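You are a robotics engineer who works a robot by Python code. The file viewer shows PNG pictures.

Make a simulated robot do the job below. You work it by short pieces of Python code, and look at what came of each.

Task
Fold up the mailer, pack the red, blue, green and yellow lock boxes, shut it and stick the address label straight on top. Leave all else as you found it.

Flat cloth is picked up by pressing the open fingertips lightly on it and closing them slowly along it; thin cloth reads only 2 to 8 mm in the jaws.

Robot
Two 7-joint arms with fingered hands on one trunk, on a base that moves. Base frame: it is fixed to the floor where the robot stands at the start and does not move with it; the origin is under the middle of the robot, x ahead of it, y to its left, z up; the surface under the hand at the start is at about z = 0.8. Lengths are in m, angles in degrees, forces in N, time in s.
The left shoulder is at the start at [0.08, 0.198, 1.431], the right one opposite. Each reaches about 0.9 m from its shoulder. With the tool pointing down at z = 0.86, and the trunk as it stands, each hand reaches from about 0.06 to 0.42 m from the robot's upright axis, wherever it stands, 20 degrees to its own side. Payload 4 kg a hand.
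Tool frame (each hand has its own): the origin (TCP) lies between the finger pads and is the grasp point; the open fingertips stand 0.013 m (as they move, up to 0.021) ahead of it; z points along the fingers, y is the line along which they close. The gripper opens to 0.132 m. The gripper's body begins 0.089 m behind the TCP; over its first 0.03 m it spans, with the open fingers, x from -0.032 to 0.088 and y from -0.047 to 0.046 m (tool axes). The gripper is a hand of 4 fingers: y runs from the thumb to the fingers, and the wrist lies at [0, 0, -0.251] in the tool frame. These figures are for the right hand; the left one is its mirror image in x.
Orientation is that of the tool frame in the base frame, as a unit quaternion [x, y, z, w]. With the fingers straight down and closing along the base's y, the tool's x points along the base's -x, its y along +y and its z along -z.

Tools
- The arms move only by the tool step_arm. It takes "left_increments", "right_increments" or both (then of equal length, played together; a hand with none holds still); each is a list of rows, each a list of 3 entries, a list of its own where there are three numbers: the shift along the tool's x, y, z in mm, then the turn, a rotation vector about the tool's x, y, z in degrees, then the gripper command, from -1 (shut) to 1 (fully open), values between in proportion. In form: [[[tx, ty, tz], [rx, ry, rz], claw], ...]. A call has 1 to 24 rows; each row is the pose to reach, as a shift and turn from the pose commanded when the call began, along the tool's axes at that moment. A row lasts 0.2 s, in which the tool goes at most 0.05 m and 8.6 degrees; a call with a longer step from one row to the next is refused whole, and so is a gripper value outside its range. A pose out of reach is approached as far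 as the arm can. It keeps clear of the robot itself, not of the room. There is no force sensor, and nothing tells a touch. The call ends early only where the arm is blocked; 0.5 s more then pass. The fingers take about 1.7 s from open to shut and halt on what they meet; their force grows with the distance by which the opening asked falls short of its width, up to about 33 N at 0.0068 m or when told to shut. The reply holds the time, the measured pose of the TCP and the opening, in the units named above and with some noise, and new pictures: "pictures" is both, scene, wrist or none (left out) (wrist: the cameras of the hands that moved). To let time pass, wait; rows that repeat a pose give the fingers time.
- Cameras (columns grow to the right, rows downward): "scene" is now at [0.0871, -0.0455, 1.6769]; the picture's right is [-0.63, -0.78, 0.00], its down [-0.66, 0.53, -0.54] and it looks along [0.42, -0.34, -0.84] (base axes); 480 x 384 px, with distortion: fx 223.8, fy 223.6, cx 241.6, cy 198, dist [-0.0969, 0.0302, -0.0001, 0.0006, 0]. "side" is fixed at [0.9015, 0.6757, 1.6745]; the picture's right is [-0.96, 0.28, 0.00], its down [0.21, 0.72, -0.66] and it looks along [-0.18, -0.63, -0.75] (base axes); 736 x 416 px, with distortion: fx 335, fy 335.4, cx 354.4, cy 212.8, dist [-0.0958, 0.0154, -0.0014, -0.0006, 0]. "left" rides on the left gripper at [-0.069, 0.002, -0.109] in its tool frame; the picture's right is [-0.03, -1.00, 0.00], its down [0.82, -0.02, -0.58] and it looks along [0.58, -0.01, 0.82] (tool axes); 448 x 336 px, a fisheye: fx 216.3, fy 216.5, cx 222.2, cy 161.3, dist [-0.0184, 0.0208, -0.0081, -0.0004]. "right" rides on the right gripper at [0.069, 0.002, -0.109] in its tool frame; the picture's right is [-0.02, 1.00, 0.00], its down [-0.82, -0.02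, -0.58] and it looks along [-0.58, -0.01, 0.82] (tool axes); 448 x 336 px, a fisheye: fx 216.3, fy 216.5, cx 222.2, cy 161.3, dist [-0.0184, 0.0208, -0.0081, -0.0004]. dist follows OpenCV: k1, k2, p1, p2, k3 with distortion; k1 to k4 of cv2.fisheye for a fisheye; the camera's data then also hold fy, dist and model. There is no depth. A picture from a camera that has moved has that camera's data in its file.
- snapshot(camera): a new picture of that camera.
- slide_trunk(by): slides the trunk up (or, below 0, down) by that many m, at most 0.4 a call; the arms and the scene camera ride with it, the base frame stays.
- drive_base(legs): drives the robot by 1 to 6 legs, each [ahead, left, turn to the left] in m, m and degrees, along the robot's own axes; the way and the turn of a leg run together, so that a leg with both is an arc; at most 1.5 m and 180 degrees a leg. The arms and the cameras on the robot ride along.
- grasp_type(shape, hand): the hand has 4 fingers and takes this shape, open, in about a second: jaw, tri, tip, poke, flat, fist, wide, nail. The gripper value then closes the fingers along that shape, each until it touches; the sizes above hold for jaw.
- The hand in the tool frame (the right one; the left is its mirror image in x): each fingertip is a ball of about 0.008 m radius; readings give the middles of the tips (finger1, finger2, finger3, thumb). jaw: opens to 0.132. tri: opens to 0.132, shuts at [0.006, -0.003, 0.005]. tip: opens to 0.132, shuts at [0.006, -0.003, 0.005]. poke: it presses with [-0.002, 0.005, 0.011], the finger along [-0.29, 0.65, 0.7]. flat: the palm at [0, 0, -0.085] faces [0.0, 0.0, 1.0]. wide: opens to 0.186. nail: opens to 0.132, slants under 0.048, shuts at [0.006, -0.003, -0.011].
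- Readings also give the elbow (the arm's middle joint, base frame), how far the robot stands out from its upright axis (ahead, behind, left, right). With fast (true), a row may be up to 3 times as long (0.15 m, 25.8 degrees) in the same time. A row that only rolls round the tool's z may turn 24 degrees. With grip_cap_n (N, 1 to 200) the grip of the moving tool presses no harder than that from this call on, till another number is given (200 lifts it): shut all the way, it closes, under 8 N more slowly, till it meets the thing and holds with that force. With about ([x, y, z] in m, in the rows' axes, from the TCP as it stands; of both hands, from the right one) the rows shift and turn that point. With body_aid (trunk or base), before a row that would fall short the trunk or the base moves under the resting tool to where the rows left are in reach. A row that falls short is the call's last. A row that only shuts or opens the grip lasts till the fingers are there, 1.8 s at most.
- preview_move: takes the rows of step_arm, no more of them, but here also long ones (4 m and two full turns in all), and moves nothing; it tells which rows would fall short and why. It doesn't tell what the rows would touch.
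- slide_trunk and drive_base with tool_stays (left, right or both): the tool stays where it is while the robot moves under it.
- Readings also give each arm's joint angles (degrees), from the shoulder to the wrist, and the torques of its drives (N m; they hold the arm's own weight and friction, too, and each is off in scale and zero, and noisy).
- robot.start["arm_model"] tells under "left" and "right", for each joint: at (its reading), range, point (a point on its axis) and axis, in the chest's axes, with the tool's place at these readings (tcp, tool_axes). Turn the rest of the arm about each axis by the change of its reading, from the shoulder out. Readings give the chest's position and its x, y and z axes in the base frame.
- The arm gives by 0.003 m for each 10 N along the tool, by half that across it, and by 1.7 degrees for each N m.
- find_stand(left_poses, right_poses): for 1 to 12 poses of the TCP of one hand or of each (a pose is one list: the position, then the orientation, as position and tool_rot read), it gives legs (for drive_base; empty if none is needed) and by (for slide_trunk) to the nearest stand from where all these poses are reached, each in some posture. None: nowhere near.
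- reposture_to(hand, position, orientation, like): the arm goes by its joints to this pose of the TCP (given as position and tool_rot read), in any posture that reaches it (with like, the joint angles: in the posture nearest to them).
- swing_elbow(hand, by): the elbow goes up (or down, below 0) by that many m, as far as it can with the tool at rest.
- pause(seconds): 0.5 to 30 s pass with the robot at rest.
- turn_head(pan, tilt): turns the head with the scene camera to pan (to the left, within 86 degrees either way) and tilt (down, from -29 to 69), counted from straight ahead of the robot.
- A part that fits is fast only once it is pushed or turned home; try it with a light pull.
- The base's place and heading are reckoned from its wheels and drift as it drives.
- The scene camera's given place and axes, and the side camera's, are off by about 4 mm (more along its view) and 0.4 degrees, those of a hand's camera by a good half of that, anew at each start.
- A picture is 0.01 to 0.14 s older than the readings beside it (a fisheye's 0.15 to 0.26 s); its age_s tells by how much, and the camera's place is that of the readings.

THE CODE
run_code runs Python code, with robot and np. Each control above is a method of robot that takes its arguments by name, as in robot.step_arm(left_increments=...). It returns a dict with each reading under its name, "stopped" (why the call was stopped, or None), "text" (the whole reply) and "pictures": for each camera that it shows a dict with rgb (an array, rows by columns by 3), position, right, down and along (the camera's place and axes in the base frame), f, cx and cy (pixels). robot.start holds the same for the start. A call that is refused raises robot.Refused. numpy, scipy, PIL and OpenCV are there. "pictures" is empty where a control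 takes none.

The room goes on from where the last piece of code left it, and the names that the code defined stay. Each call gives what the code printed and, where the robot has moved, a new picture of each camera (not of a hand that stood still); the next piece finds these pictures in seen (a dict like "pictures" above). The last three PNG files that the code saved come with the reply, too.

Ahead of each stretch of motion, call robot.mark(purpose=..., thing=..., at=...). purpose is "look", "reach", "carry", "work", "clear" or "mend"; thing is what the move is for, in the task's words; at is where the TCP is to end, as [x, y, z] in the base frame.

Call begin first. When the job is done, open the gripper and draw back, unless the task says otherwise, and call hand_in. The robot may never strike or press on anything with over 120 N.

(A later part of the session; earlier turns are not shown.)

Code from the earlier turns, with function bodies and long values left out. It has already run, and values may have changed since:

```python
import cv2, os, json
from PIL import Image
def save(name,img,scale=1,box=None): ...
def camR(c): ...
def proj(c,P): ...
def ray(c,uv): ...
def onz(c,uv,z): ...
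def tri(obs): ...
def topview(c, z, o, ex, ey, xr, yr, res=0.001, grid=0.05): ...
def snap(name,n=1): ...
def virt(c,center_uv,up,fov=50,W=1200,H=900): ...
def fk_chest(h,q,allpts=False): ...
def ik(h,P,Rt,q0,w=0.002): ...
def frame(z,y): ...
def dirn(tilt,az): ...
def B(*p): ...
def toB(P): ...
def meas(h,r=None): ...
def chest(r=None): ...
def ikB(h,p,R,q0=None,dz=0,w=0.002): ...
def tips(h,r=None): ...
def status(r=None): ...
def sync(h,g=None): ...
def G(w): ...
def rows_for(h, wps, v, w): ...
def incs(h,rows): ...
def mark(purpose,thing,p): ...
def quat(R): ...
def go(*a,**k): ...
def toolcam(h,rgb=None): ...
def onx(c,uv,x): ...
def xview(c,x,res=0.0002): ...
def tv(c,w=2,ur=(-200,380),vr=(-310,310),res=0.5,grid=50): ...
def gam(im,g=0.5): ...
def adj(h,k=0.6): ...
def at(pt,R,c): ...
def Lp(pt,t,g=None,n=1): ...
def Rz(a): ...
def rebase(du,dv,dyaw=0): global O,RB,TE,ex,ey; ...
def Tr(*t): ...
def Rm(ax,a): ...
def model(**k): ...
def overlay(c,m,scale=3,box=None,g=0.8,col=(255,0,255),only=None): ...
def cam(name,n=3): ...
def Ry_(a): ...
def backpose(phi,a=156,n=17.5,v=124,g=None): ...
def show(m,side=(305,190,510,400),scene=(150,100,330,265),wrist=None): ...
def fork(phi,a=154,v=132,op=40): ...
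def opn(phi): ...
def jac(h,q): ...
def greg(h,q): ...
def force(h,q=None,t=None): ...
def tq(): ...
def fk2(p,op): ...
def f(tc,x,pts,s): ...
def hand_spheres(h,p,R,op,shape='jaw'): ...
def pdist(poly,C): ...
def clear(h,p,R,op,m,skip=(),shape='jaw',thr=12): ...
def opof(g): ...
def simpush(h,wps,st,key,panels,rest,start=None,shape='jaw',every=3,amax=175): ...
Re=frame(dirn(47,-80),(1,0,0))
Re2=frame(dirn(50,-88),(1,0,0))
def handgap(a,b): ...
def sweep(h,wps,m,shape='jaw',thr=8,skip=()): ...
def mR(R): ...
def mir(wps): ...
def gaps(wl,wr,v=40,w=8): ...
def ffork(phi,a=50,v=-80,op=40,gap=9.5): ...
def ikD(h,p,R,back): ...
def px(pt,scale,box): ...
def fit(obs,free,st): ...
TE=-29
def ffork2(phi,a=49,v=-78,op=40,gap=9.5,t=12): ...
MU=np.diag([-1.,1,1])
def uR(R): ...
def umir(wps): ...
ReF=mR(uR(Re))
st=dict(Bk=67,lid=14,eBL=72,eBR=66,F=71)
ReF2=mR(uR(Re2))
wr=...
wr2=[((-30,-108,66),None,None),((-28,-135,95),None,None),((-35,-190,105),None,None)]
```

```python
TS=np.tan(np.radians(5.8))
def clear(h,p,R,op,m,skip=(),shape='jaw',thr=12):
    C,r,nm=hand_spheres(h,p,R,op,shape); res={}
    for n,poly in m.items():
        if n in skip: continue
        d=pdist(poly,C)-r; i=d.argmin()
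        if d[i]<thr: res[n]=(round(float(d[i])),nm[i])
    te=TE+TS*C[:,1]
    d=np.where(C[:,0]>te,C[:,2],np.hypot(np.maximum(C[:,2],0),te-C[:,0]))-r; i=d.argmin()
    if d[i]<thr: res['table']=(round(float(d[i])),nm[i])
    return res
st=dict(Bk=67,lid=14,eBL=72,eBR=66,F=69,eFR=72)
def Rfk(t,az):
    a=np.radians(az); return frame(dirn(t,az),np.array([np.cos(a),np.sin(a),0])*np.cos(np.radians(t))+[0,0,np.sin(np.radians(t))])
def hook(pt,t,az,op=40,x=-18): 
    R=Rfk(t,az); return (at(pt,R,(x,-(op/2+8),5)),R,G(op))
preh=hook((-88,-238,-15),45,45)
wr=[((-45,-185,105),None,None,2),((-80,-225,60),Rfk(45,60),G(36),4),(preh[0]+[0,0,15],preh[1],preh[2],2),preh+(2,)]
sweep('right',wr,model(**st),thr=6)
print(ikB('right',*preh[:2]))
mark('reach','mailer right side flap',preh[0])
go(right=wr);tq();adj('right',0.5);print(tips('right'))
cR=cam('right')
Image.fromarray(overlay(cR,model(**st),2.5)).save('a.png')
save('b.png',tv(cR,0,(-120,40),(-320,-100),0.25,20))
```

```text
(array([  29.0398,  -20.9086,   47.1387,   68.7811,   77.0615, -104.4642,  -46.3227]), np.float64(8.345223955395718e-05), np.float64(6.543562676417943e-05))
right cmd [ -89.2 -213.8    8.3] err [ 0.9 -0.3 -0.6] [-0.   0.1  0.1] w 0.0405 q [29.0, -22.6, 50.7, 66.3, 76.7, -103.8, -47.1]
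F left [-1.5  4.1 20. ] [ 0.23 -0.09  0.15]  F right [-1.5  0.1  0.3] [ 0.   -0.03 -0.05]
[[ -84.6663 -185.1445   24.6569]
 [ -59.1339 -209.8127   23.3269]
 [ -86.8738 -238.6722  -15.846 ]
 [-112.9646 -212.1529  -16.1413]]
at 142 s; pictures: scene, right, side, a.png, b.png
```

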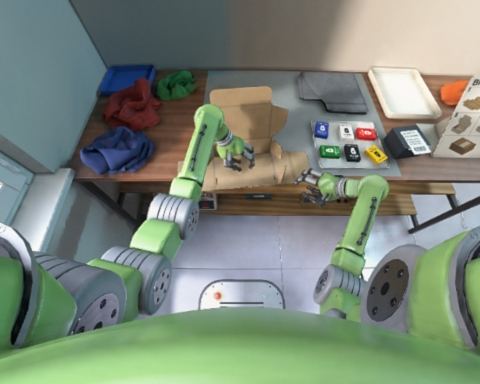

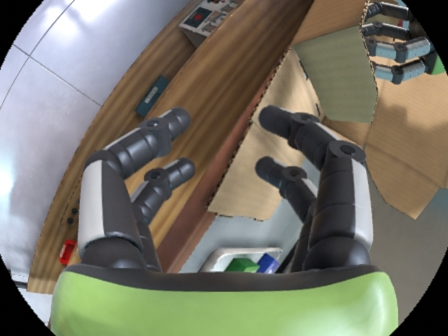

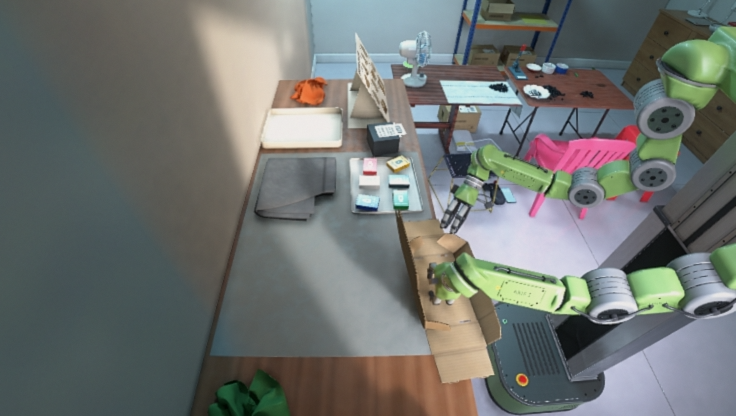

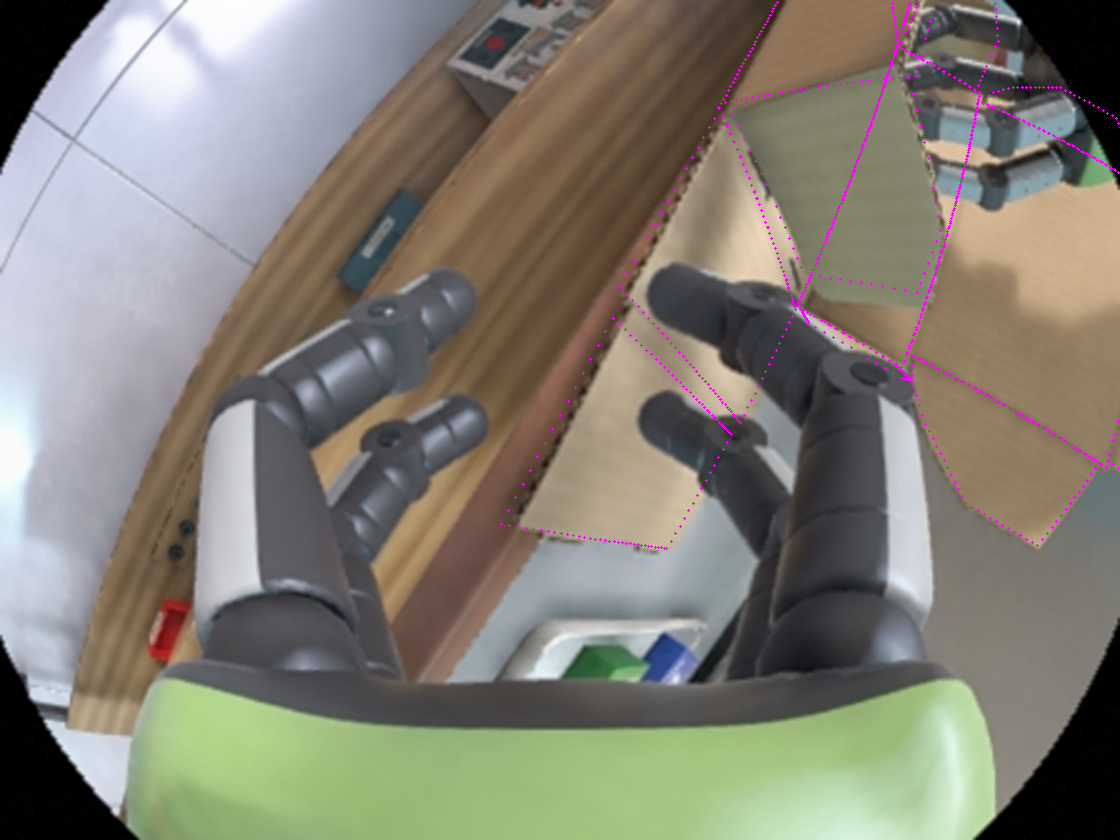

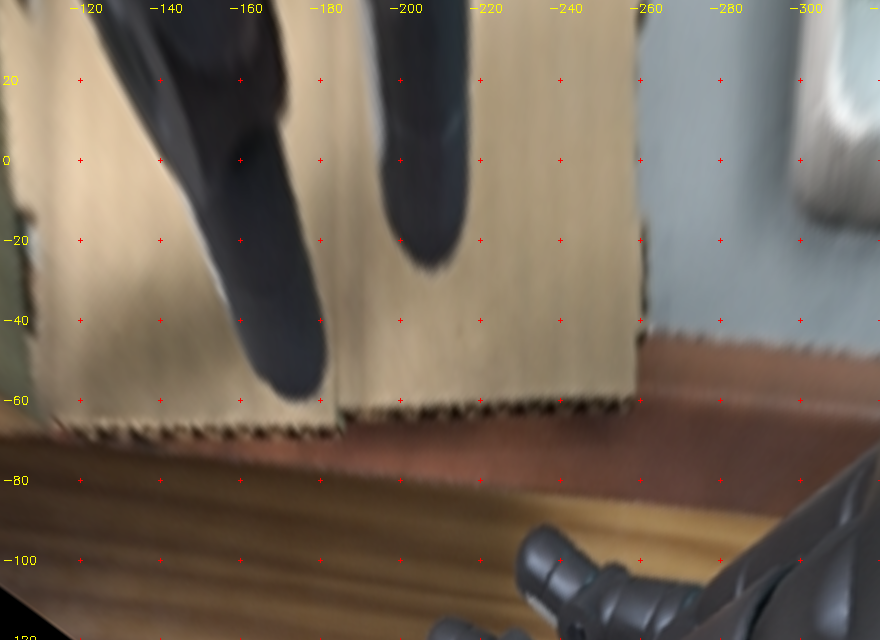

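```python
status()
```

```text
t 142.4 stopped None chest z 1.2861
left p [17.1 -1.1 26.3] z [-0.031 -0.414 -0.91 ] y [-0.08  -0.906  0.415] w 0.0295 jaw q [-11.4, 18.9, 31.1, 48.1, 60.7, -112.5, -38.9] tq [-1.52, 6.9, 3.58, 0.65, -0.57, -0.27, -0.05]
right p [ -88.3 -214.1    7.7] z [ 0.498  0.501 -0.708] y [0.501 0.501 0.706] w 0.0405 jaw q [29.0, -22.6, 50.7, 66.3, 76.7, -103.8, -47.1] tq [-0.41, 7.22, 10.46, 6.32, 0.57, 0.57, 0.05]
at 142 s; pictures: none, as the robot has not moved
```

```python
m=model(**st)
show(m,side=(340,170,580,410),scene=(140,70,350,240),wrist='right')
print(st,TE,TS)
```

```text
{'Bk': 67, 'lid': 14, 'eBL': 72, 'eBR': 66, 'F': 69, 'eFR': 72} -29 0.1015762958173284
at 142 s; pictures: a.png, b.png, c.png
```

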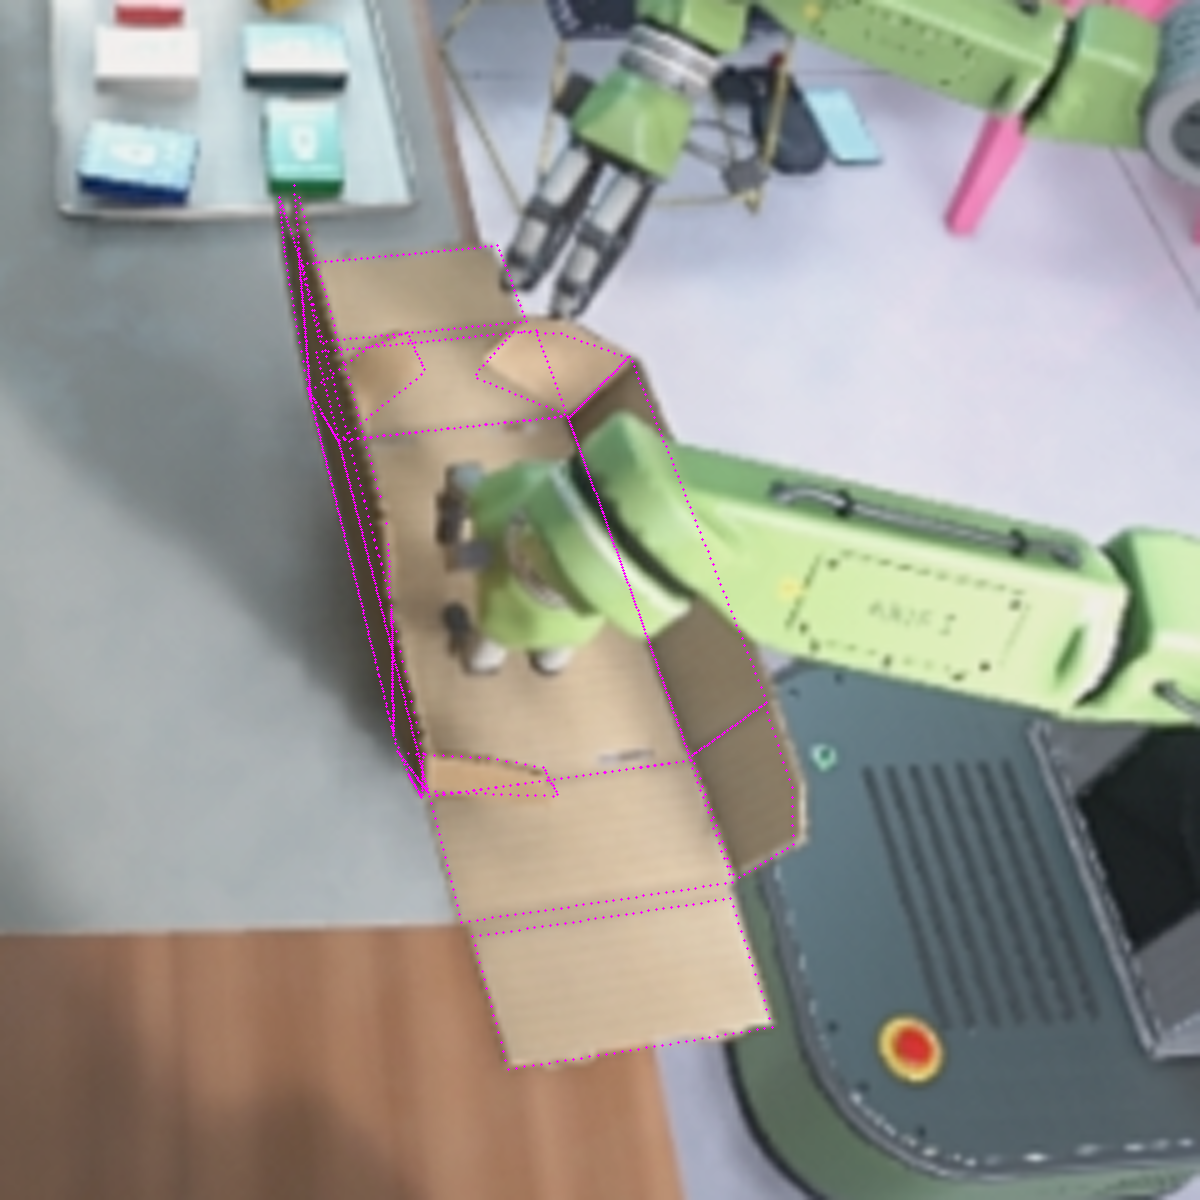

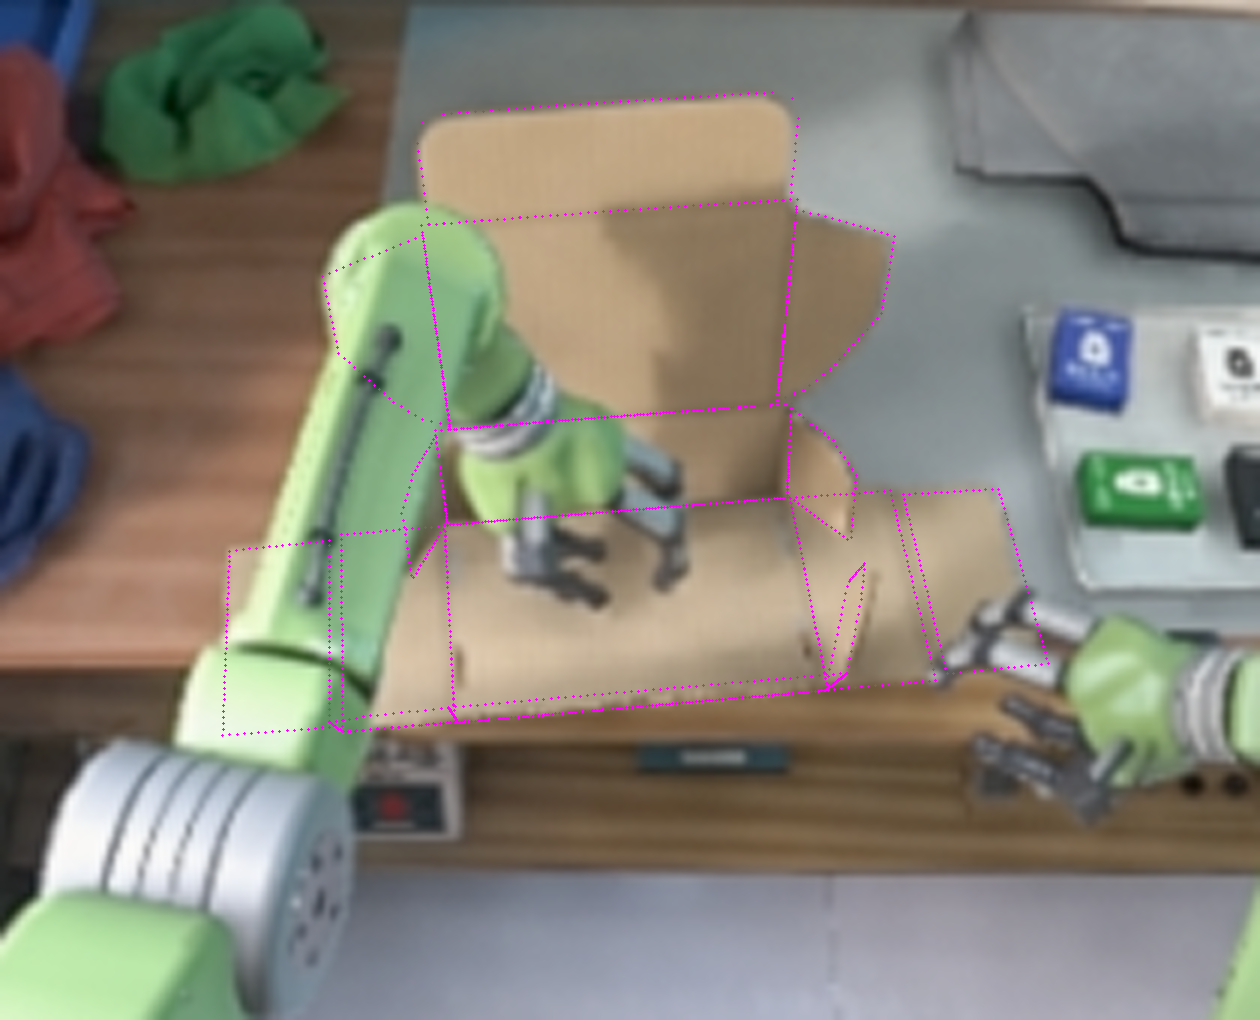

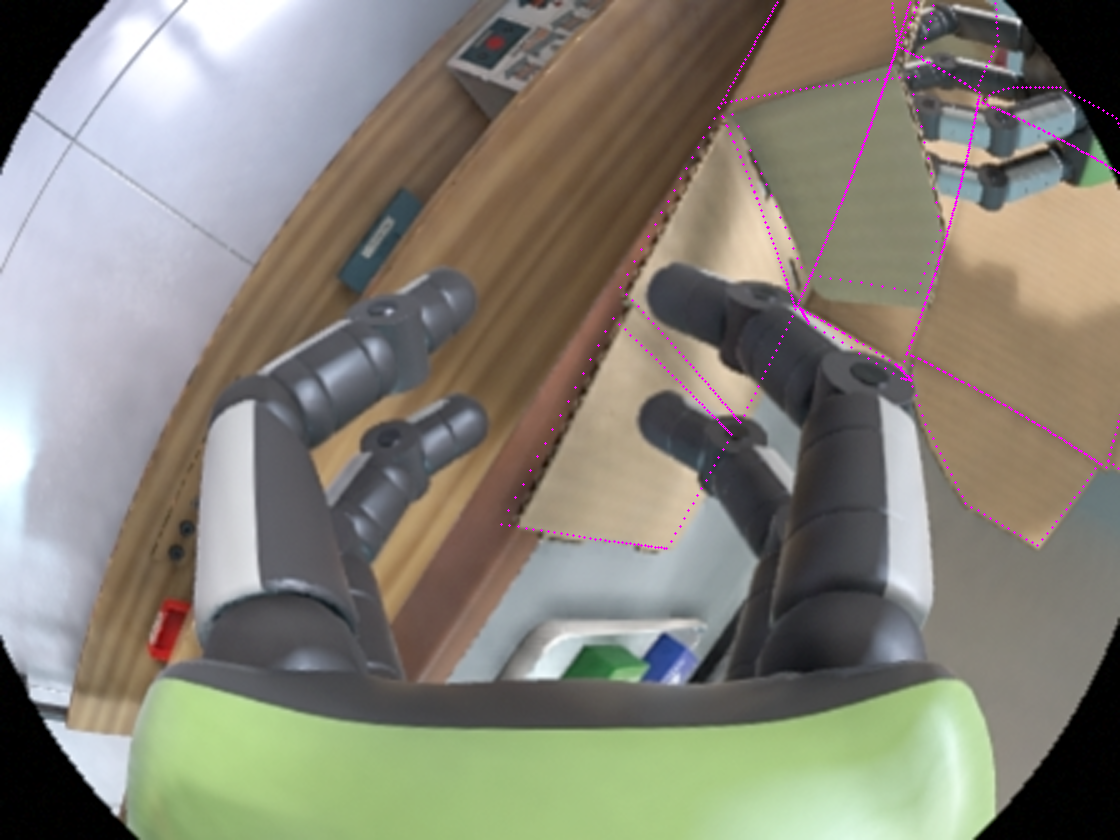

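```python
stR={**st,'u':2.5}
w1=[hook((-80,-195,-16),45,52,32),hook((-60,-182,-15),45,55,32)]
sweep('right',w1,model(**stR),thr=5)
print('lift')
w2=[hook((-60,-182,-2),45,55,32),hook((-59,-184,16),45,75,32),hook((-56,-186,19),45,92,28)]
simpush('right',w2,stR,'sR',['sR','iR'],0,start=w1[-1],every=2)
q=None
for wp in w1+w2:
    r=ikB('right',wp[0],wp[1],q); print(r); q=r[0] if isinstance(r,tuple) else r
for t in [30,15,0,-15,-30,-40]:
    R=Rfk(t,90); p=at((-43,-172,24),R,(0,16,5))
    r=ikB('right',p,R,q); print(t,p.round(0),r); q=r[0] if isinstance(r,tuple) else r
```

```text
right [ -67. -161.    6.] {'iR': (4, 'f-1-1_1'), 'table': (5, 'f-1-1_0')}
lift
[ -67. -161.    9.] sR 0 - {'eFR': (5, 'f+1+1_1'), 'table': (5, 'f-1-1_0')}
[ -67. -161.   15.] sR 4 f-1-1_0 {'eFR': (5, 'f+1+1_1'), 'table': (5, 'f-1-1_0')}
[ -68. -161.   20.] sR 7 f-1-1_0 {'eFR': (5, 'f+1+1_1'), 'table': (4, 'f-1-1_0')}
[ -69. -162.   24.] sR 10 f-1-1_0 {'eFR': (7, 'f+1+1_1'), 'table': (4, 'f-1-1_0')}
[ -70. -164.   28.] sR 13 f-1-1_0 {'eFR': (9, 'f+1+1_1'), 'table': (6, 'f-1-1_0')}
[ -71. -165.   31.] sR 16 f-1-1_2 {'eFR': (11, 'f+1+1_1'), 'table': (8, 'f-1-1_0')}
[ -72. -166.   35.] sR 28 f-1-1_2 {'table': (10, 'f-1-1_0')}
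[ -73. -167.   37.] sR 31 f-1-1_2 {'table': (12, 'f-1-1_0')}
[ -73. -169.   37.] sR 31 f-1-1_2 {'table': (12, 'f-1-1_0')}
[ -74. -171.   37.] sR 30 f-1-1_2 {'table': (12, 'f-1-1_0')}
[ -74. -173.   38.] sR 30 f-1-1_2 {}
[ -74. -175.   38.] sR 30 f-1-1_2 {}
(array([  23.7921,  -21.4011,   49.845 ,   64.9355,   77.3841, -104.5857,  -48.6288]), np.float64(3.7339445537292717e-06), np.float64(1.0500272017320997e-06))
(array([  20.8757,  -16.8098,   48.5329,   61.4275,   77.339 , -104.441 ,  -48.9174]), np.float64(8.345956736148278e-06), np.float64(2.403929620403526e-06))
(array([  20.8762,  -17.7132,   50.4073,   62.3569,   78.1622, -106.3148,  -46.6931]), np.float64(5.197769769032811e-06), np.float64(1.2566251404428164e-06))
(array([  21.6646,   -5.3735,   50.813 ,   48.7631,   90.1531, -127.2976,  -50.4838]), np.float64(2.6893475781294474e-05), np.float64(1.995654839991177e-05))
(array([  20.4055,    8.669 ,   45.7367,   35.4238,   96.0827, -140.9784,  -56.0751]), np.float64(2.794967361854632e-05), np.float64(1.7783667319047137e-05))
30 [ -43. -188.   20.] (array([  15.1519,   11.5081,   41.0411,   42.1049,   77.018 , -131.7532,  -57.7888]), np.float64(3.0067836187694473e-05), np.float64(7.976233859047761e-06))
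15 [ -43. -189.   25.] (array([   8.3881,    6.2346,   44.79  ,   50.3484,   63.5411, -132.2231,  -52.2052]), np.float64(1.3982299689842532e-05), np.float64(9.781808756120993e-06))
0 [ -43. -188.   29.] (array([   0.5194,    3.8268,   45.3778,   55.6173,   48.7532, -132.582 ,  -47.515 ]), np.float64(8.821051080811916e-06), np.float64(8.637281416047279e-06))
-15 [ -43. -186.   33.] (array([  -7.7271,    3.9127,   43.4721,   57.4733,   33.2733, -132.6361,  -43.2543]), np.float64(9.523110859466035e-06), np.float64(8.074317267140051e-06))
-30 [ -43. -183.   36.] (array([ -15.4781,    6.2672,   39.5591,   55.5957,   18.0201, -132.4186,  -38.7632]), np.float64(1.353449944136255e-05), np.float64(7.713740881383248e-06))
-40 [ -43. -181.   38.] (array([ -19.9981,    9.1079,   35.8977,   52.2444,    8.5055, -132.3329,  -35.18  ]), np.float64(1.2360925882806971e-05), np.float64(5.4219005672581136e-06))
at 142 s; pictures: none, as the robot has not moved
```

```python
from scipy.optimize import minimize
import matplotlib
from scipy.optimize import minimize
def chain(a):
    psi,f1,f2=np.radians(a); P=[np.array([-115.5,1.5])]
    for L,an in ((68.5,psi),(8,psi+f1),(66,psi+f1+f2)): P.append(P[-1]+L*np.array([-np.cos(an),np.sin(an)]))
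    return np.array(P)
def hand2(X,W,t,op):
    k=[0,44,80,132]; I=lambda a: float(np.interp(op,k,a))
    J=np.array([(op/2+8,5),(I([24.5,45,58,70]),I([-12,-14,-15,-19])),(I([39,53,59,61]),I([-43,-47,-47,-51])),(30,-88)]); rad=[8,9,10.5,13]
    out=[];nm=[]
    for sy in (1,-1):
        for i in range(3):
            for s in np.linspace(0,1,10,endpoint=False):
                y,z=J[i]+(J[i+1]-J[i])*s; out.append((sy*y,z,rad[i]+(rad[i+1]-rad[i])*s)); nm.append(('in' if sy>0 else 'out')+str(i)+('T' if i==0 and s==0 else ''))
    for y in (-31,-15,0,15,31): out.append((y,-104,16)); nm.append('palm')
    A=np.array(out); c,s=np.cos(np.radians(t)),np.sin(np.radians(t))
    return np.c_[X+A[:,0]*c+A[:,1]*s,W+A[:,0]*s-A[:,1]*c],A[:,2],nm
def segd(C,a,b):
    d=b-a; s=np.clip((C-a)@d/(d@d),0,1); return C-(a+s[:,None]*d)
def sim2(path,a0,rest,k,ear=None,keep=0.5,kc=3.0,draw=None,every=4,pr=True,floor=True):
    # k in N mm/rad
    a=np.array(a0,float); rest=np.array(rest,float); k=np.array(k,float); log=[]; ims=[]
    pts=[np.array(path[0],float)]
    for p0,p1 in zip(path[:-1],path[1:]):
        p0=np.array(p0,float);p1=np.array(p1,float); n=int(max(np.hypot(*(p1-p0)[:2])/1.5,abs(p1[2]-p0[2])/1.0,abs(p1[3]-p0[3])/2,1))
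        pts+=[p0+(p1-p0)*(i+1)/n for i in range(n)]
    for i,h in enumerate(pts):
        C,r,nm=hand2(*h)
        def cont(a):
            P=chain(a); D=np.array([segd(C,P[j],P[j+1]) for j in range(3)]); d=np.linalg.norm(D,axis=2); j=d.argmin(0); idx=np.arange(len(C))
            return np.maximum(r+1.25-d[j,idx],0),D[j,idx]/d[j,idx][:,None]
        def E(a):
            e=0.5*np.sum(k*np.radians(a-rest)**2)+0.5*kc*np.sum(cont(a)[0]**2)
            if ear: e+=0.5*ear[1]*np.radians(max(a[0]-ear[0],0))**2
            e+=1e4*np.radians(max(-a[0],0))**2+1e4*np.sum(np.radians(np.maximum(a[1:]-100,0))**2)
            if floor: e+=0.5*kc*max(1.5-chain(a)[3,1],0)**2
            return e
        for _ in range(3):
            a=minimize(E,a,method='L-BFGS-B',bounds=[(x-4,x+4) for x in a]).x
        rest=np.maximum(rest,keep*a)
        pen,n_=cont(a); F=-(kc*pen[:,None]*n_); g={}
        for f,n1,p in zip(F,nm,pen):
            if p>0: g[n1]=g.get(n1,0)+np.linalg.norm(f)
        if i%every==0 or i==len(pts)-1:
            if pr: print(h.round(0),'psi %.0f phi %.0f (%.0f,%.0f)'%(a[0],a[1]+a[2],a[1],a[2]),'net',F.sum(0).round(1),{k_:round(float(v),1) for k_,v in g.items()},'low %.0f'%(C[:,1]-r).min())
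            ims.append((h,a.copy()))
    if draw:
        sel=[ims[j] for j in np.unique(np.linspace(0,len(ims)-1,12).round().astype(int))]; T=[]
        for h,a_ in sel:
            im=np.full((360,400,3),255,np.uint8); f=lambda p:(int((p[0]+270)*1.7),int(345-p[1]*1.7))
            cv2.line(im,f((-300,0)),f((0,0)),(150,150,150),1); C,r,nm=hand2(*h)
            for c,r_ in zip(C,r): cv2.circle(im,f(c),int(r_*1.7),(90,120,90),-1)
            P=chain(a_); cv2.line(im,f((0,1.5)),f(P[0]),(200,120,0),3)
            for j in range(3): cv2.line(im,f(P[j]),f(P[j+1]),(200,120,0),3)
            cv2.putText(im,'%s psi%.0f phi%.0f'%(h.round(0),a_[0],a_[1]+a_[2]),(2,12),0,0.4,(0,0,0),1); T.append(im)
        while len(T)%4: T.append(T[0]*0+255)
        Image.fromarray(np.vstack([np.hstack(T[j:j+4]) for j in range(0,len(T),4)])).save(draw)
    return a,rest
def tipp(X,W,t,op,sy):
    c,s=np.cos(np.radians(t)),np.sin(np.radians(t)); y=sy*(op/2+8)
    return (X-y*c-5*s,W-y*s+5*c,t,op)
path=[tipp(-206,25,57,28,-1),tipp(-178,44,40,20,1),tipp(-176,30,15,16,1),tipp(-175,25,-10,14,1),tipp(-175,24,-30,10,1),tipp(-175,24,-40,6,1)]
print(np.round(path))
a,rest=sim2(path,(21,2,2),(0,0,0),(200,300,300),draw='a.png',every=6); print(a,rest)
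```

```text
[[-198.   46.   57.   28.]
 [-195.   36.   40.   20.]
 [-193.   31.   15.   16.]
 [-189.   33.  -10.   14.]
 [-184.   35.  -30.   10.]
 [-180.   35.  -40.    6.]]
[-198.   46.   57.   28.] psi 19 phi 5 (3,2) net [0.3 0.7] {'out0T': 0.7} low 13
[-197.   43.   51.   25.] psi 18 phi 5 (3,2) net [0.1 0.3] {'out0T': 0.3} low 14
[-196.   39.   45.   22.] psi 17 phi 5 (3,2) net [0.1 0.3] {'out0T': 0.3} low 14
[-195.   36.   39.   20.] psi 16 phi 9 (5,4) net [0.2 0.1] {'out2': 0.2} low 13
[-194.   35.   33.   19.] psi 17 phi 11 (6,5) net [0.3 0.1] {'out2': 0.3} low 13
[-194.   33.   27.   18.] psi 19 phi 14 (7,7) net [0.5 0. ] {'out2': 0.5} low 13
[-193.   32.   21.   17.] psi 20 phi 18 (9,8) net [ 0.6 -0.1] {'in0T': 0.1, 'out2': 0.6} low 13
[-193.   31.   15.   16.] psi 17 phi 28 (14,13) net [ 0.9 -0.5] {'in0T': 0.3, 'out2': 1.0} low 14
[-192.   31.    9.   16.] psi 16 phi 35 (18,17) net [ 1.  -0.7] {'in0T': 0.5, 'out2': 1.2} low 16
[-191.   32.    3.   15.] psi 15 phi 43 (22,21) net [ 1.  -0.9] {'in0T': 0.6, 'out2': 1.3} low 18
[-190.   32.   -3.   15.] psi 15 phi 49 (25,24) net [ 1.2 -1.1] {'in0T': 0.7, 'out2': 1.4} low 18
[-189.   32.   -9.   14.] psi 14 phi 56 (28,27) net [ 1.5 -1.3] {'in0T': 0.4, 'out2': 1.8} low 17
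[-188.   33.  -15.   13.] psi 13 phi 62 (32,31) net [ 1.5 -1.5] {'in0T': 0.4, 'out2': 2.0} low 17
[-186.   34.  -21.   12.] psi 13 phi 69 (35,34) net [ 1.5 -1.6] {'in0T': 0.4, 'out2': 2.0} low 16
[-185.   34.  -27.   11.] psi 12 phi 74 (38,37) net [ 1.5 -1.7] {'in0T': 0.3, 'out1': 0.2, 'out2': 2.0} low 16
[-183.   35.  -33.    9.] psi 12 phi 81 (41,40) net [ 1.4 -1.9] {'in0T': 0.4, 'out1': 0.5, 'out2': 1.7} low 16
[-181.   35.  -39.    6.] psi 13 phi 88 (47,41) net [ 3.3 -2.5] {'in0T': 0.9, 'out0T': 2.1, 'out0': 0.5, 'out2': 1.5} low 16
[-180.   35.  -40.    6.] psi 13 phi 89 (48,41) net [ 3.7 -2.7] {'in0T': 1.1, 'out0T': 2.4, 'out0': 0.8, 'out2': 1.3} low 16
[12.6774 47.8393 41.2725] [10.1414 23.9197 20.6683]
at 142 s; pictures: a.png
```

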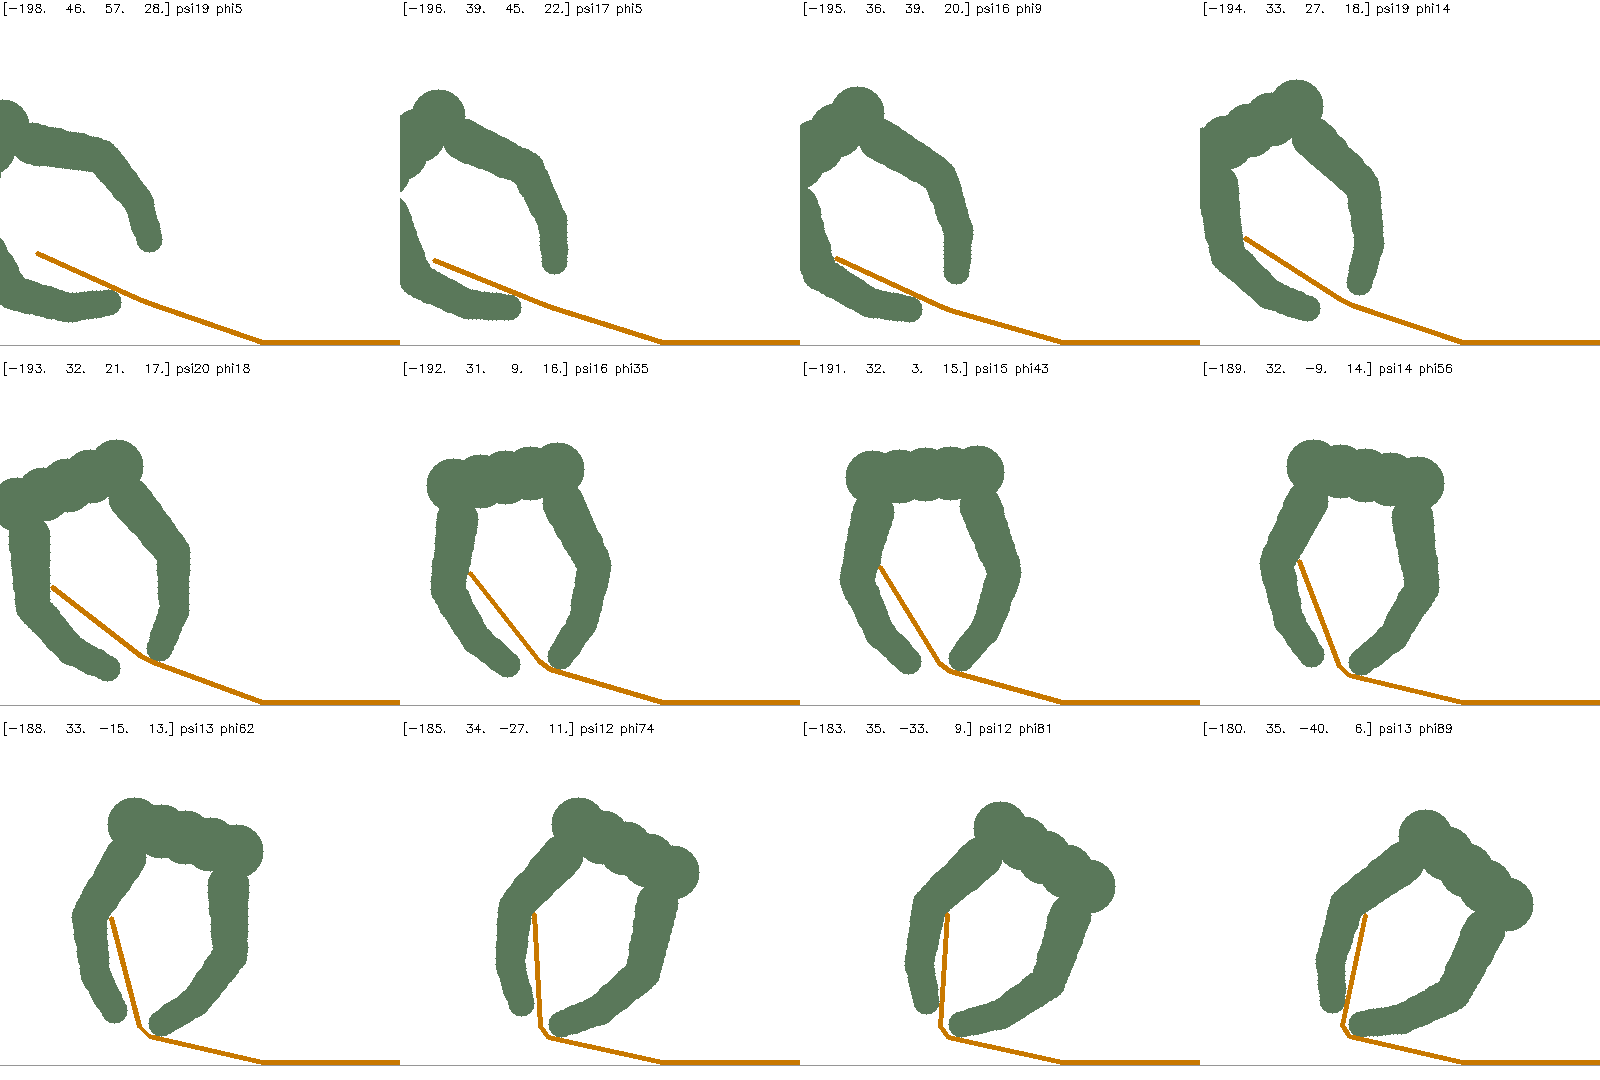

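```python
w2=[hook((-60,-183,-2),45,55,32),hook((-59,-188,11),49,61,32),hook((-57,-205,25),58,92,28)]
simpush('right',w2,stR,'sR',['sR','iR'],0,start=w1[-1],every=2)
w3=[hook((-24,-205,25),58,92,28)]
simpush('right',w3,{**stR},'sR',['sR','iR'],19,start=w2[-1],every=2)
go(right=w1+w2+w3,preview=True); tq()
```

```text
[ -67. -161.    9.] sR 0 - {'eFR': (6, 'f+1+1_1'), 'table': (4, 'f-1-1_0')}
[ -67. -161.   15.] sR 4 f-1-1_0 {'eFR': (5, 'f+1+1_1'), 'table': (4, 'f-1-1_0')}
[ -68. -163.   22.] sR 8 f-1-1_0 {'eFR': (8, 'f+1+1_1'), 'table': (4, 'f-1-1_0')}
[ -68. -167.   29.] sR 13 f-1-1_0 {'table': (6, 'f-1-1_0')}
[ -69. -171.   33.] sR 15 f-1-1_0 {'table': (8, 'f-1-1_0')}
[ -70. -174.   35.] sR 16 f-1-1_0 {'table': (8, 'f-1-1_0')}
[ -71. -177.   36.] sR 17 f-1-1_2 {'table': (9, 'f-1-1_0')}
[ -72. -181.   38.] sR 19 f-1-1_2 {'table': (10, 'f-1-1_0')}
[ -72. -184.   40.] sR 19 f-1-1_2 {'table': (11, 'f-1-1_1')}
[ -73. -188.   41.] sR 19 f-1-1_0 {'table': (11, 'f-1-1_1')}
[ -74. -191.   43.] sR 20 f-1-1_0 {'table': (11, 'f-1-1_1')}
[ -75. -195.   45.] sR 20 f-1-1_0 {'table': (12, 'f-1-1_1')}
[ -75. -198.   46.] sR 21 f-1-1_0 {}
[ -72. -198.   46.] sR 21 f-1-1_0 {}
[ -64. -198.   46.] sR 21 f-1-1_0 {}
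[ -57. -198.   46.] sR 21 f-1-1_0 {}
[ -50. -198.   46.] sR 21 f-1-1_0 {}
[ -42. -198.   46.] sR 21 f-1-1_0 {}
11 rows; every row is in reach
right fingertips at the last pose, as now bent (base frame): [[0.433, 0.127, 0.868], [0.468, 0.122, 0.868], [0.464, 0.093, 0.82], [0.429, 0.098, 0.82]]
F left [-1.5  4.1 20. ] [ 0.23 -0.09  0.15]  F right [-1.5  0.1  0.3] [ 0.   -0.03 -0.05]
at 142 s; pictures: scene, side
```

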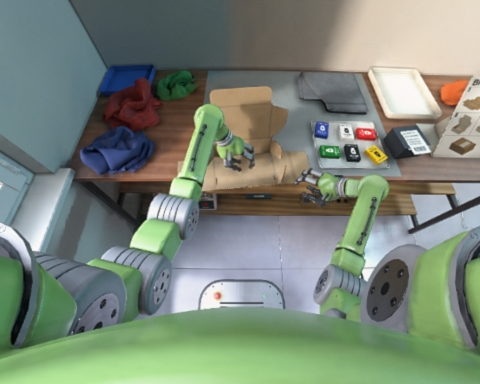

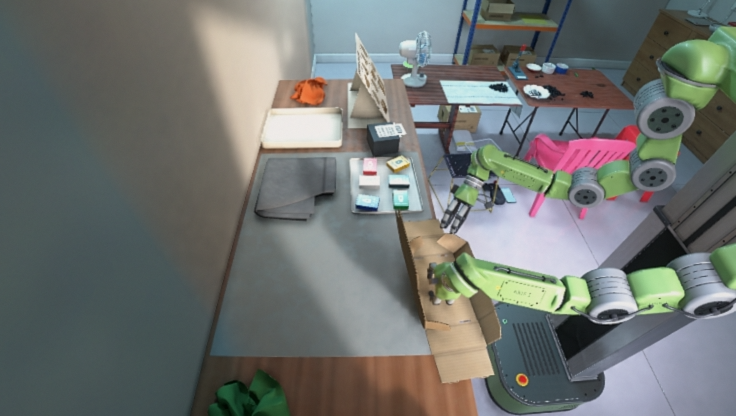

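```python
mark('reach','mailer: right side wall',w1[-1][0])
go(right=[w1[0]+(2,),w1[1]+(2,)],v=25); tq(); print(tips('right').round(1))
mark('work','mailer: right side wall',w2[1][0])
go(right=w2[:2],v=8,w=5); tq(); print(tips('right').round(1))
show(model(**{**stR,'sR':15}),side=(340,170,580,410),scene=(140,70,350,240),wrist='right')
```

```text
right cmd [ -67.  -160.7    5.5] err [-1.4  0.9  0.1] [0.  0.1 0. ] w 0.0305 q [20.8, -17.6, 49.2, 61.9, 77.4, -104.8, -48.4]
F left [-0.2  3.  18.6] [0.18 0.02 0.08]  F right [ 0.1  0.3 -1. ] [-0.04 -0.02 -0.09]
[[ -72.1 -132.8   18. ]
 [ -42.1 -153.    18.7]
 [ -61.1 -180.7  -15. ]
 [ -90.9 -160.6  -15. ]]
right cmd [ -68.9 -168.8   32.4] err [-0.4 -0.1 -0.6] [ 0.2 -0.2 -0.1] w 0.0314 q [24.0, -14.4, 50.9, 58.0, 87.1, -114.2, -49.5]
F left [-1.8  3.6 20.2] [ 0.24 -0.16  0.13]  F right [-0.6  0.2 -2.7] [ 0.05 -0.08 -0.08]
[[ -75.2 -143.8   46.8]
 [ -44.4 -160.3   46.5]
 [ -59.5 -188.5    8.1]
 [ -90.8 -170.7   10.2]]
at 145 s; pictures: scene, right, side, a.png, b.png, c.png
```

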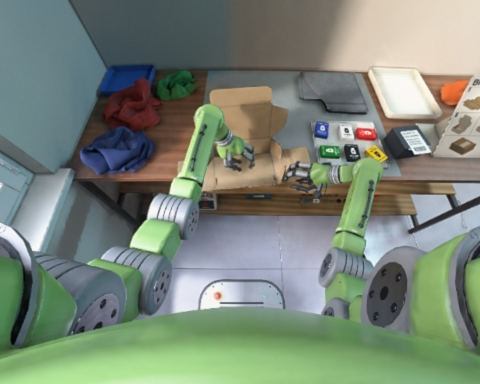

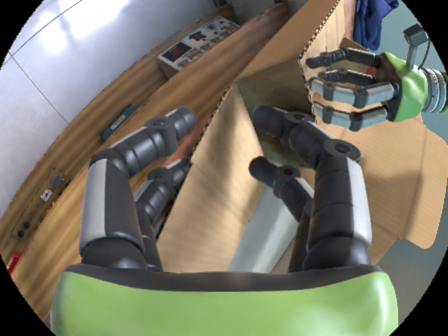

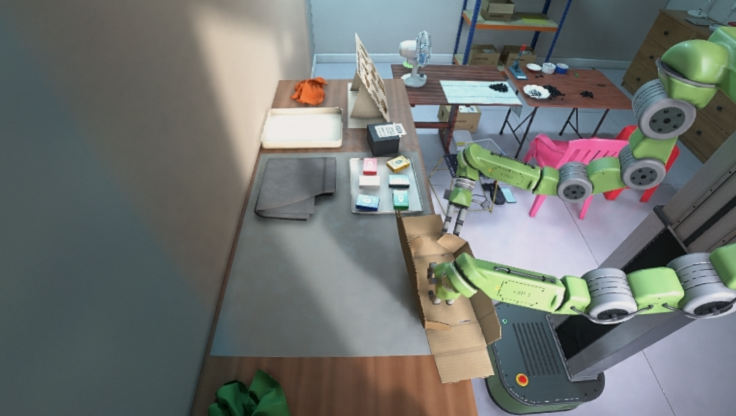

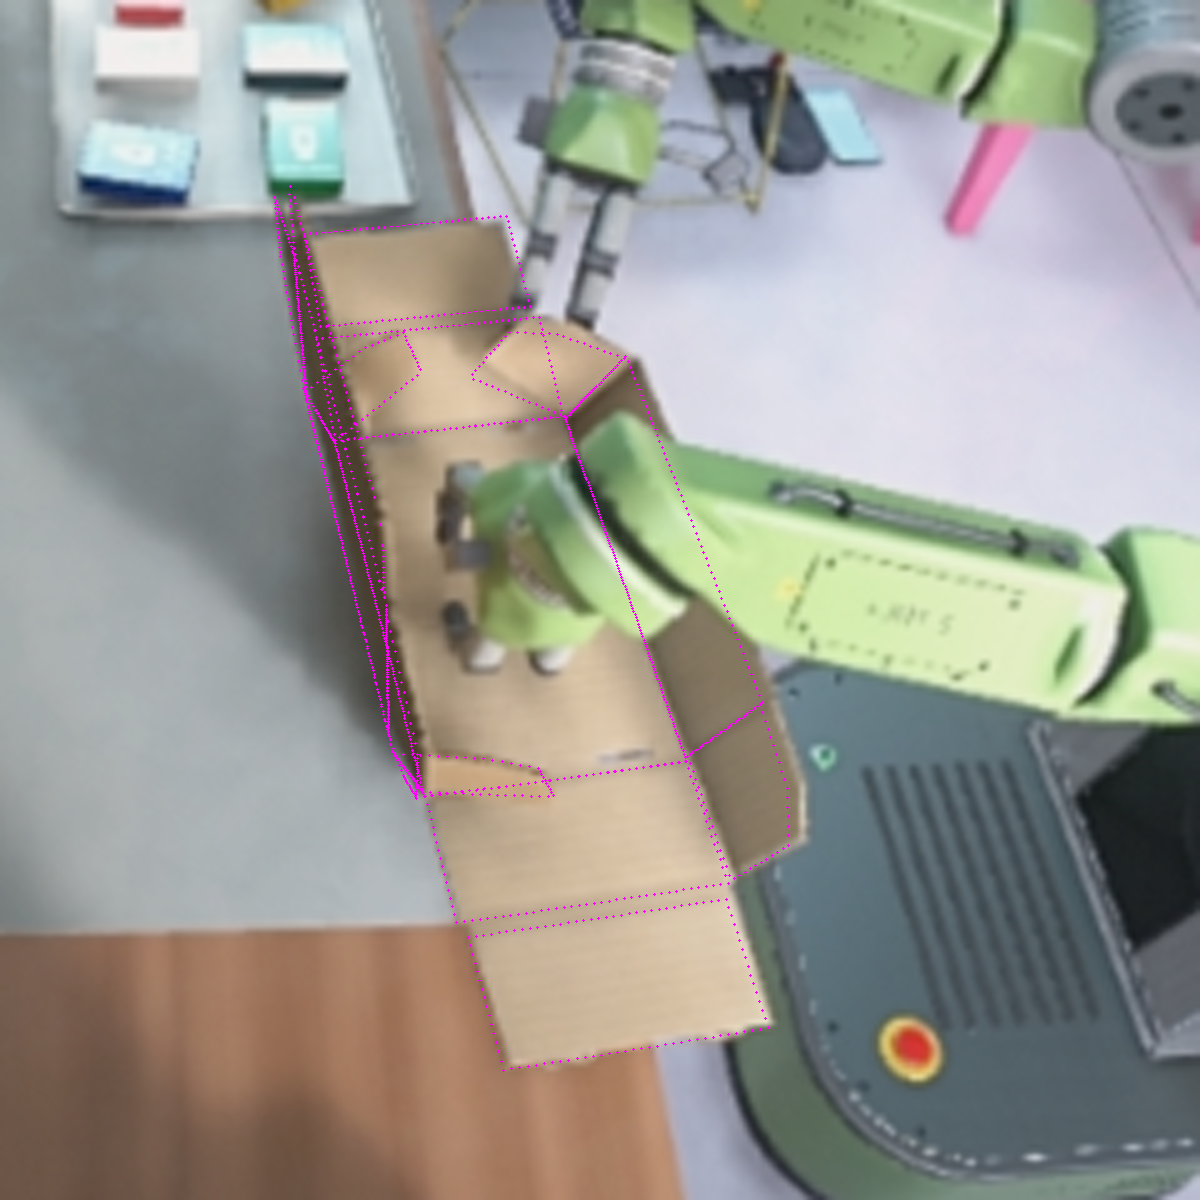

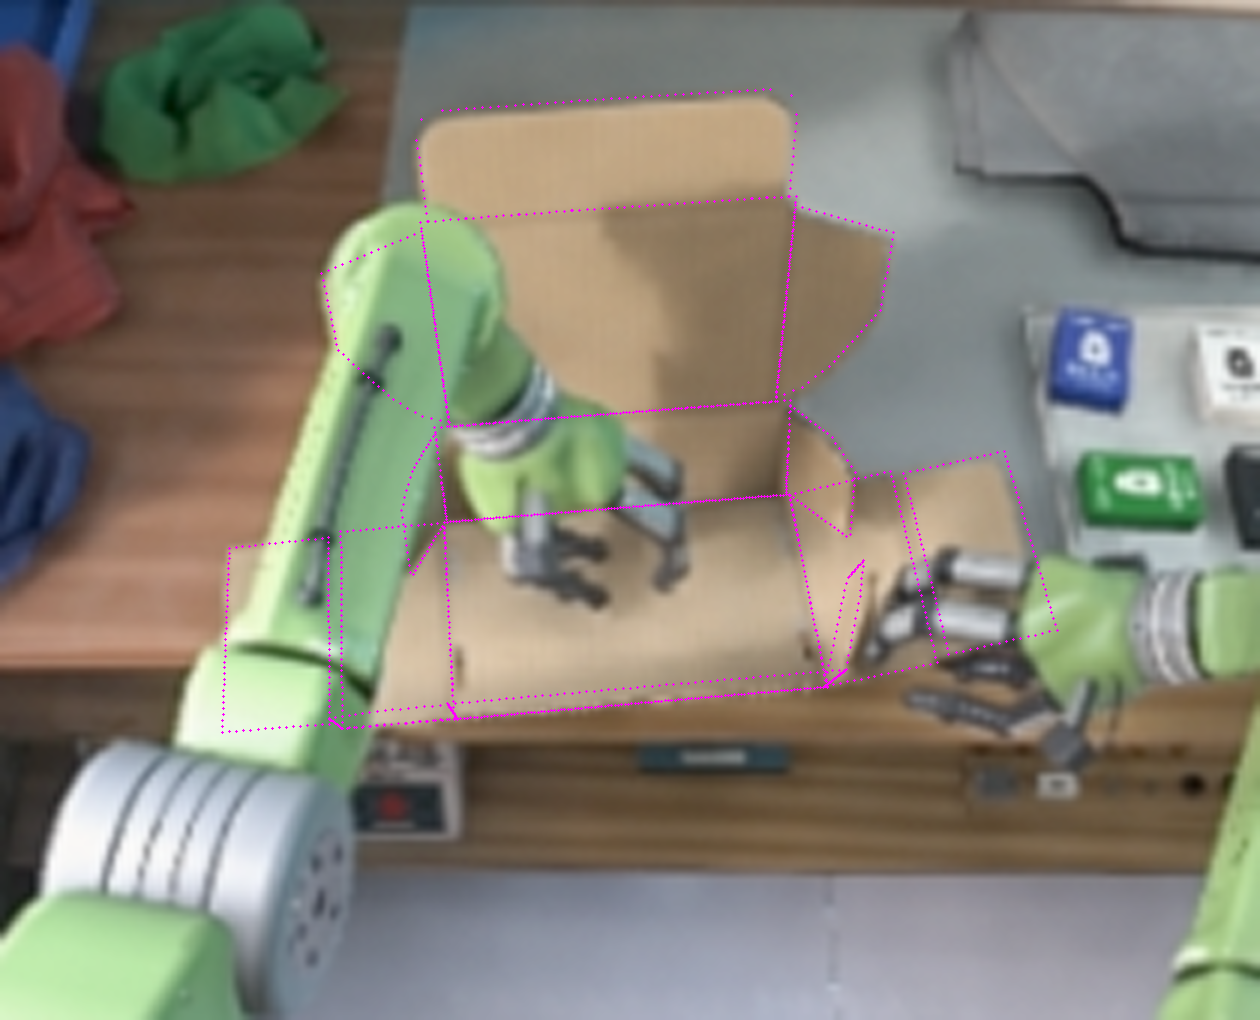

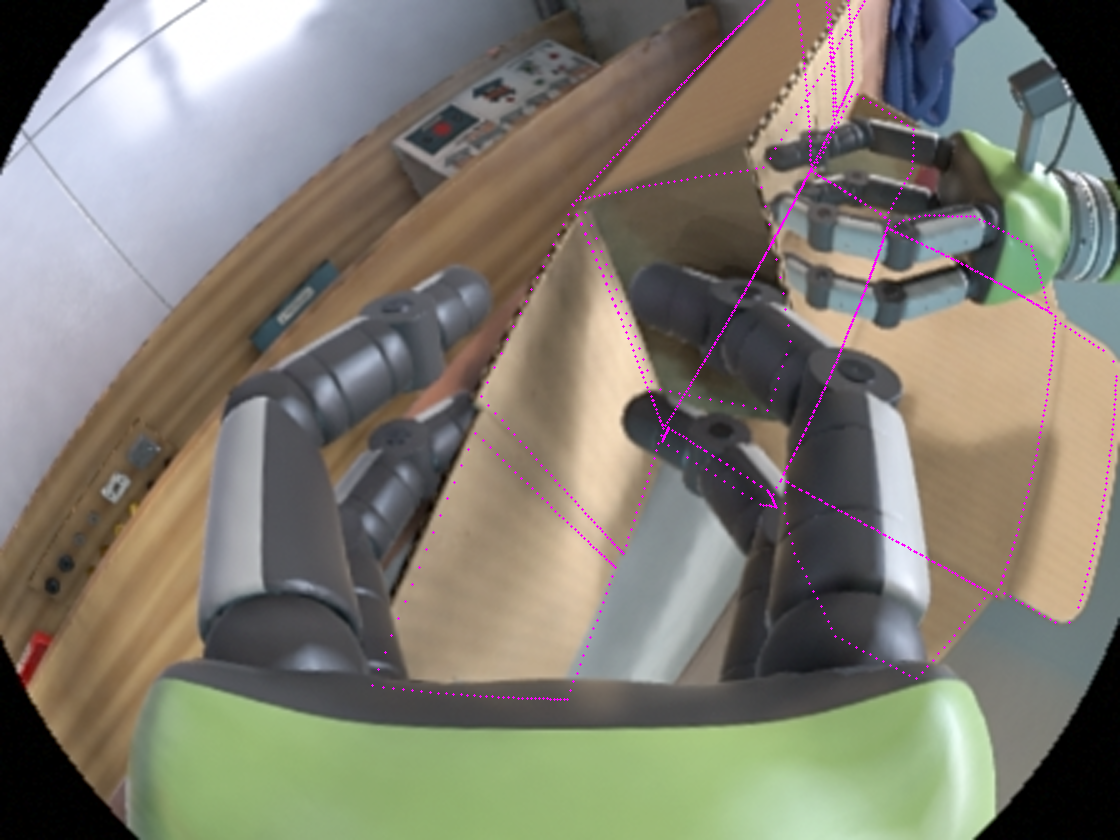

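```python
w3=[hook((-57,-205,25),58,92,28),hook((-22,-205,25),58,91,28)]
mark('work','mailer: right side wall',w3[-1][0])
go(right=w3,v=14,w=7); tq(); print(tips('right').round(1))
show(model(**{**st,'u':1,'sR':19,'iR':3}),side=(340,170,580,410),scene=(140,70,350,240),wrist='right')
```

```text
right cmd [ -40.1 -197.9   46.3] err [-1.1  1.7 -0.5] [0.4 0.1 0.1] w 0.0277 q [24.6, 32.7, 23.4, 21.4, 103.6, -139.4, -64.9]
F left [-1.8  4.2 19.2] [0.11 0.   0.07]  F right [-2.4  2.  -5.4] [ 0.42 -0.08 -0.22]
[[ -59.7 -181.2   62.7]
 [ -23.3 -180.1   62. ]
 [ -23.1 -202.5   25.2]
 [ -59.3 -203.2   24.2]]
at 147 s; pictures: scene, right, side, a.png, b.png, c.png
```

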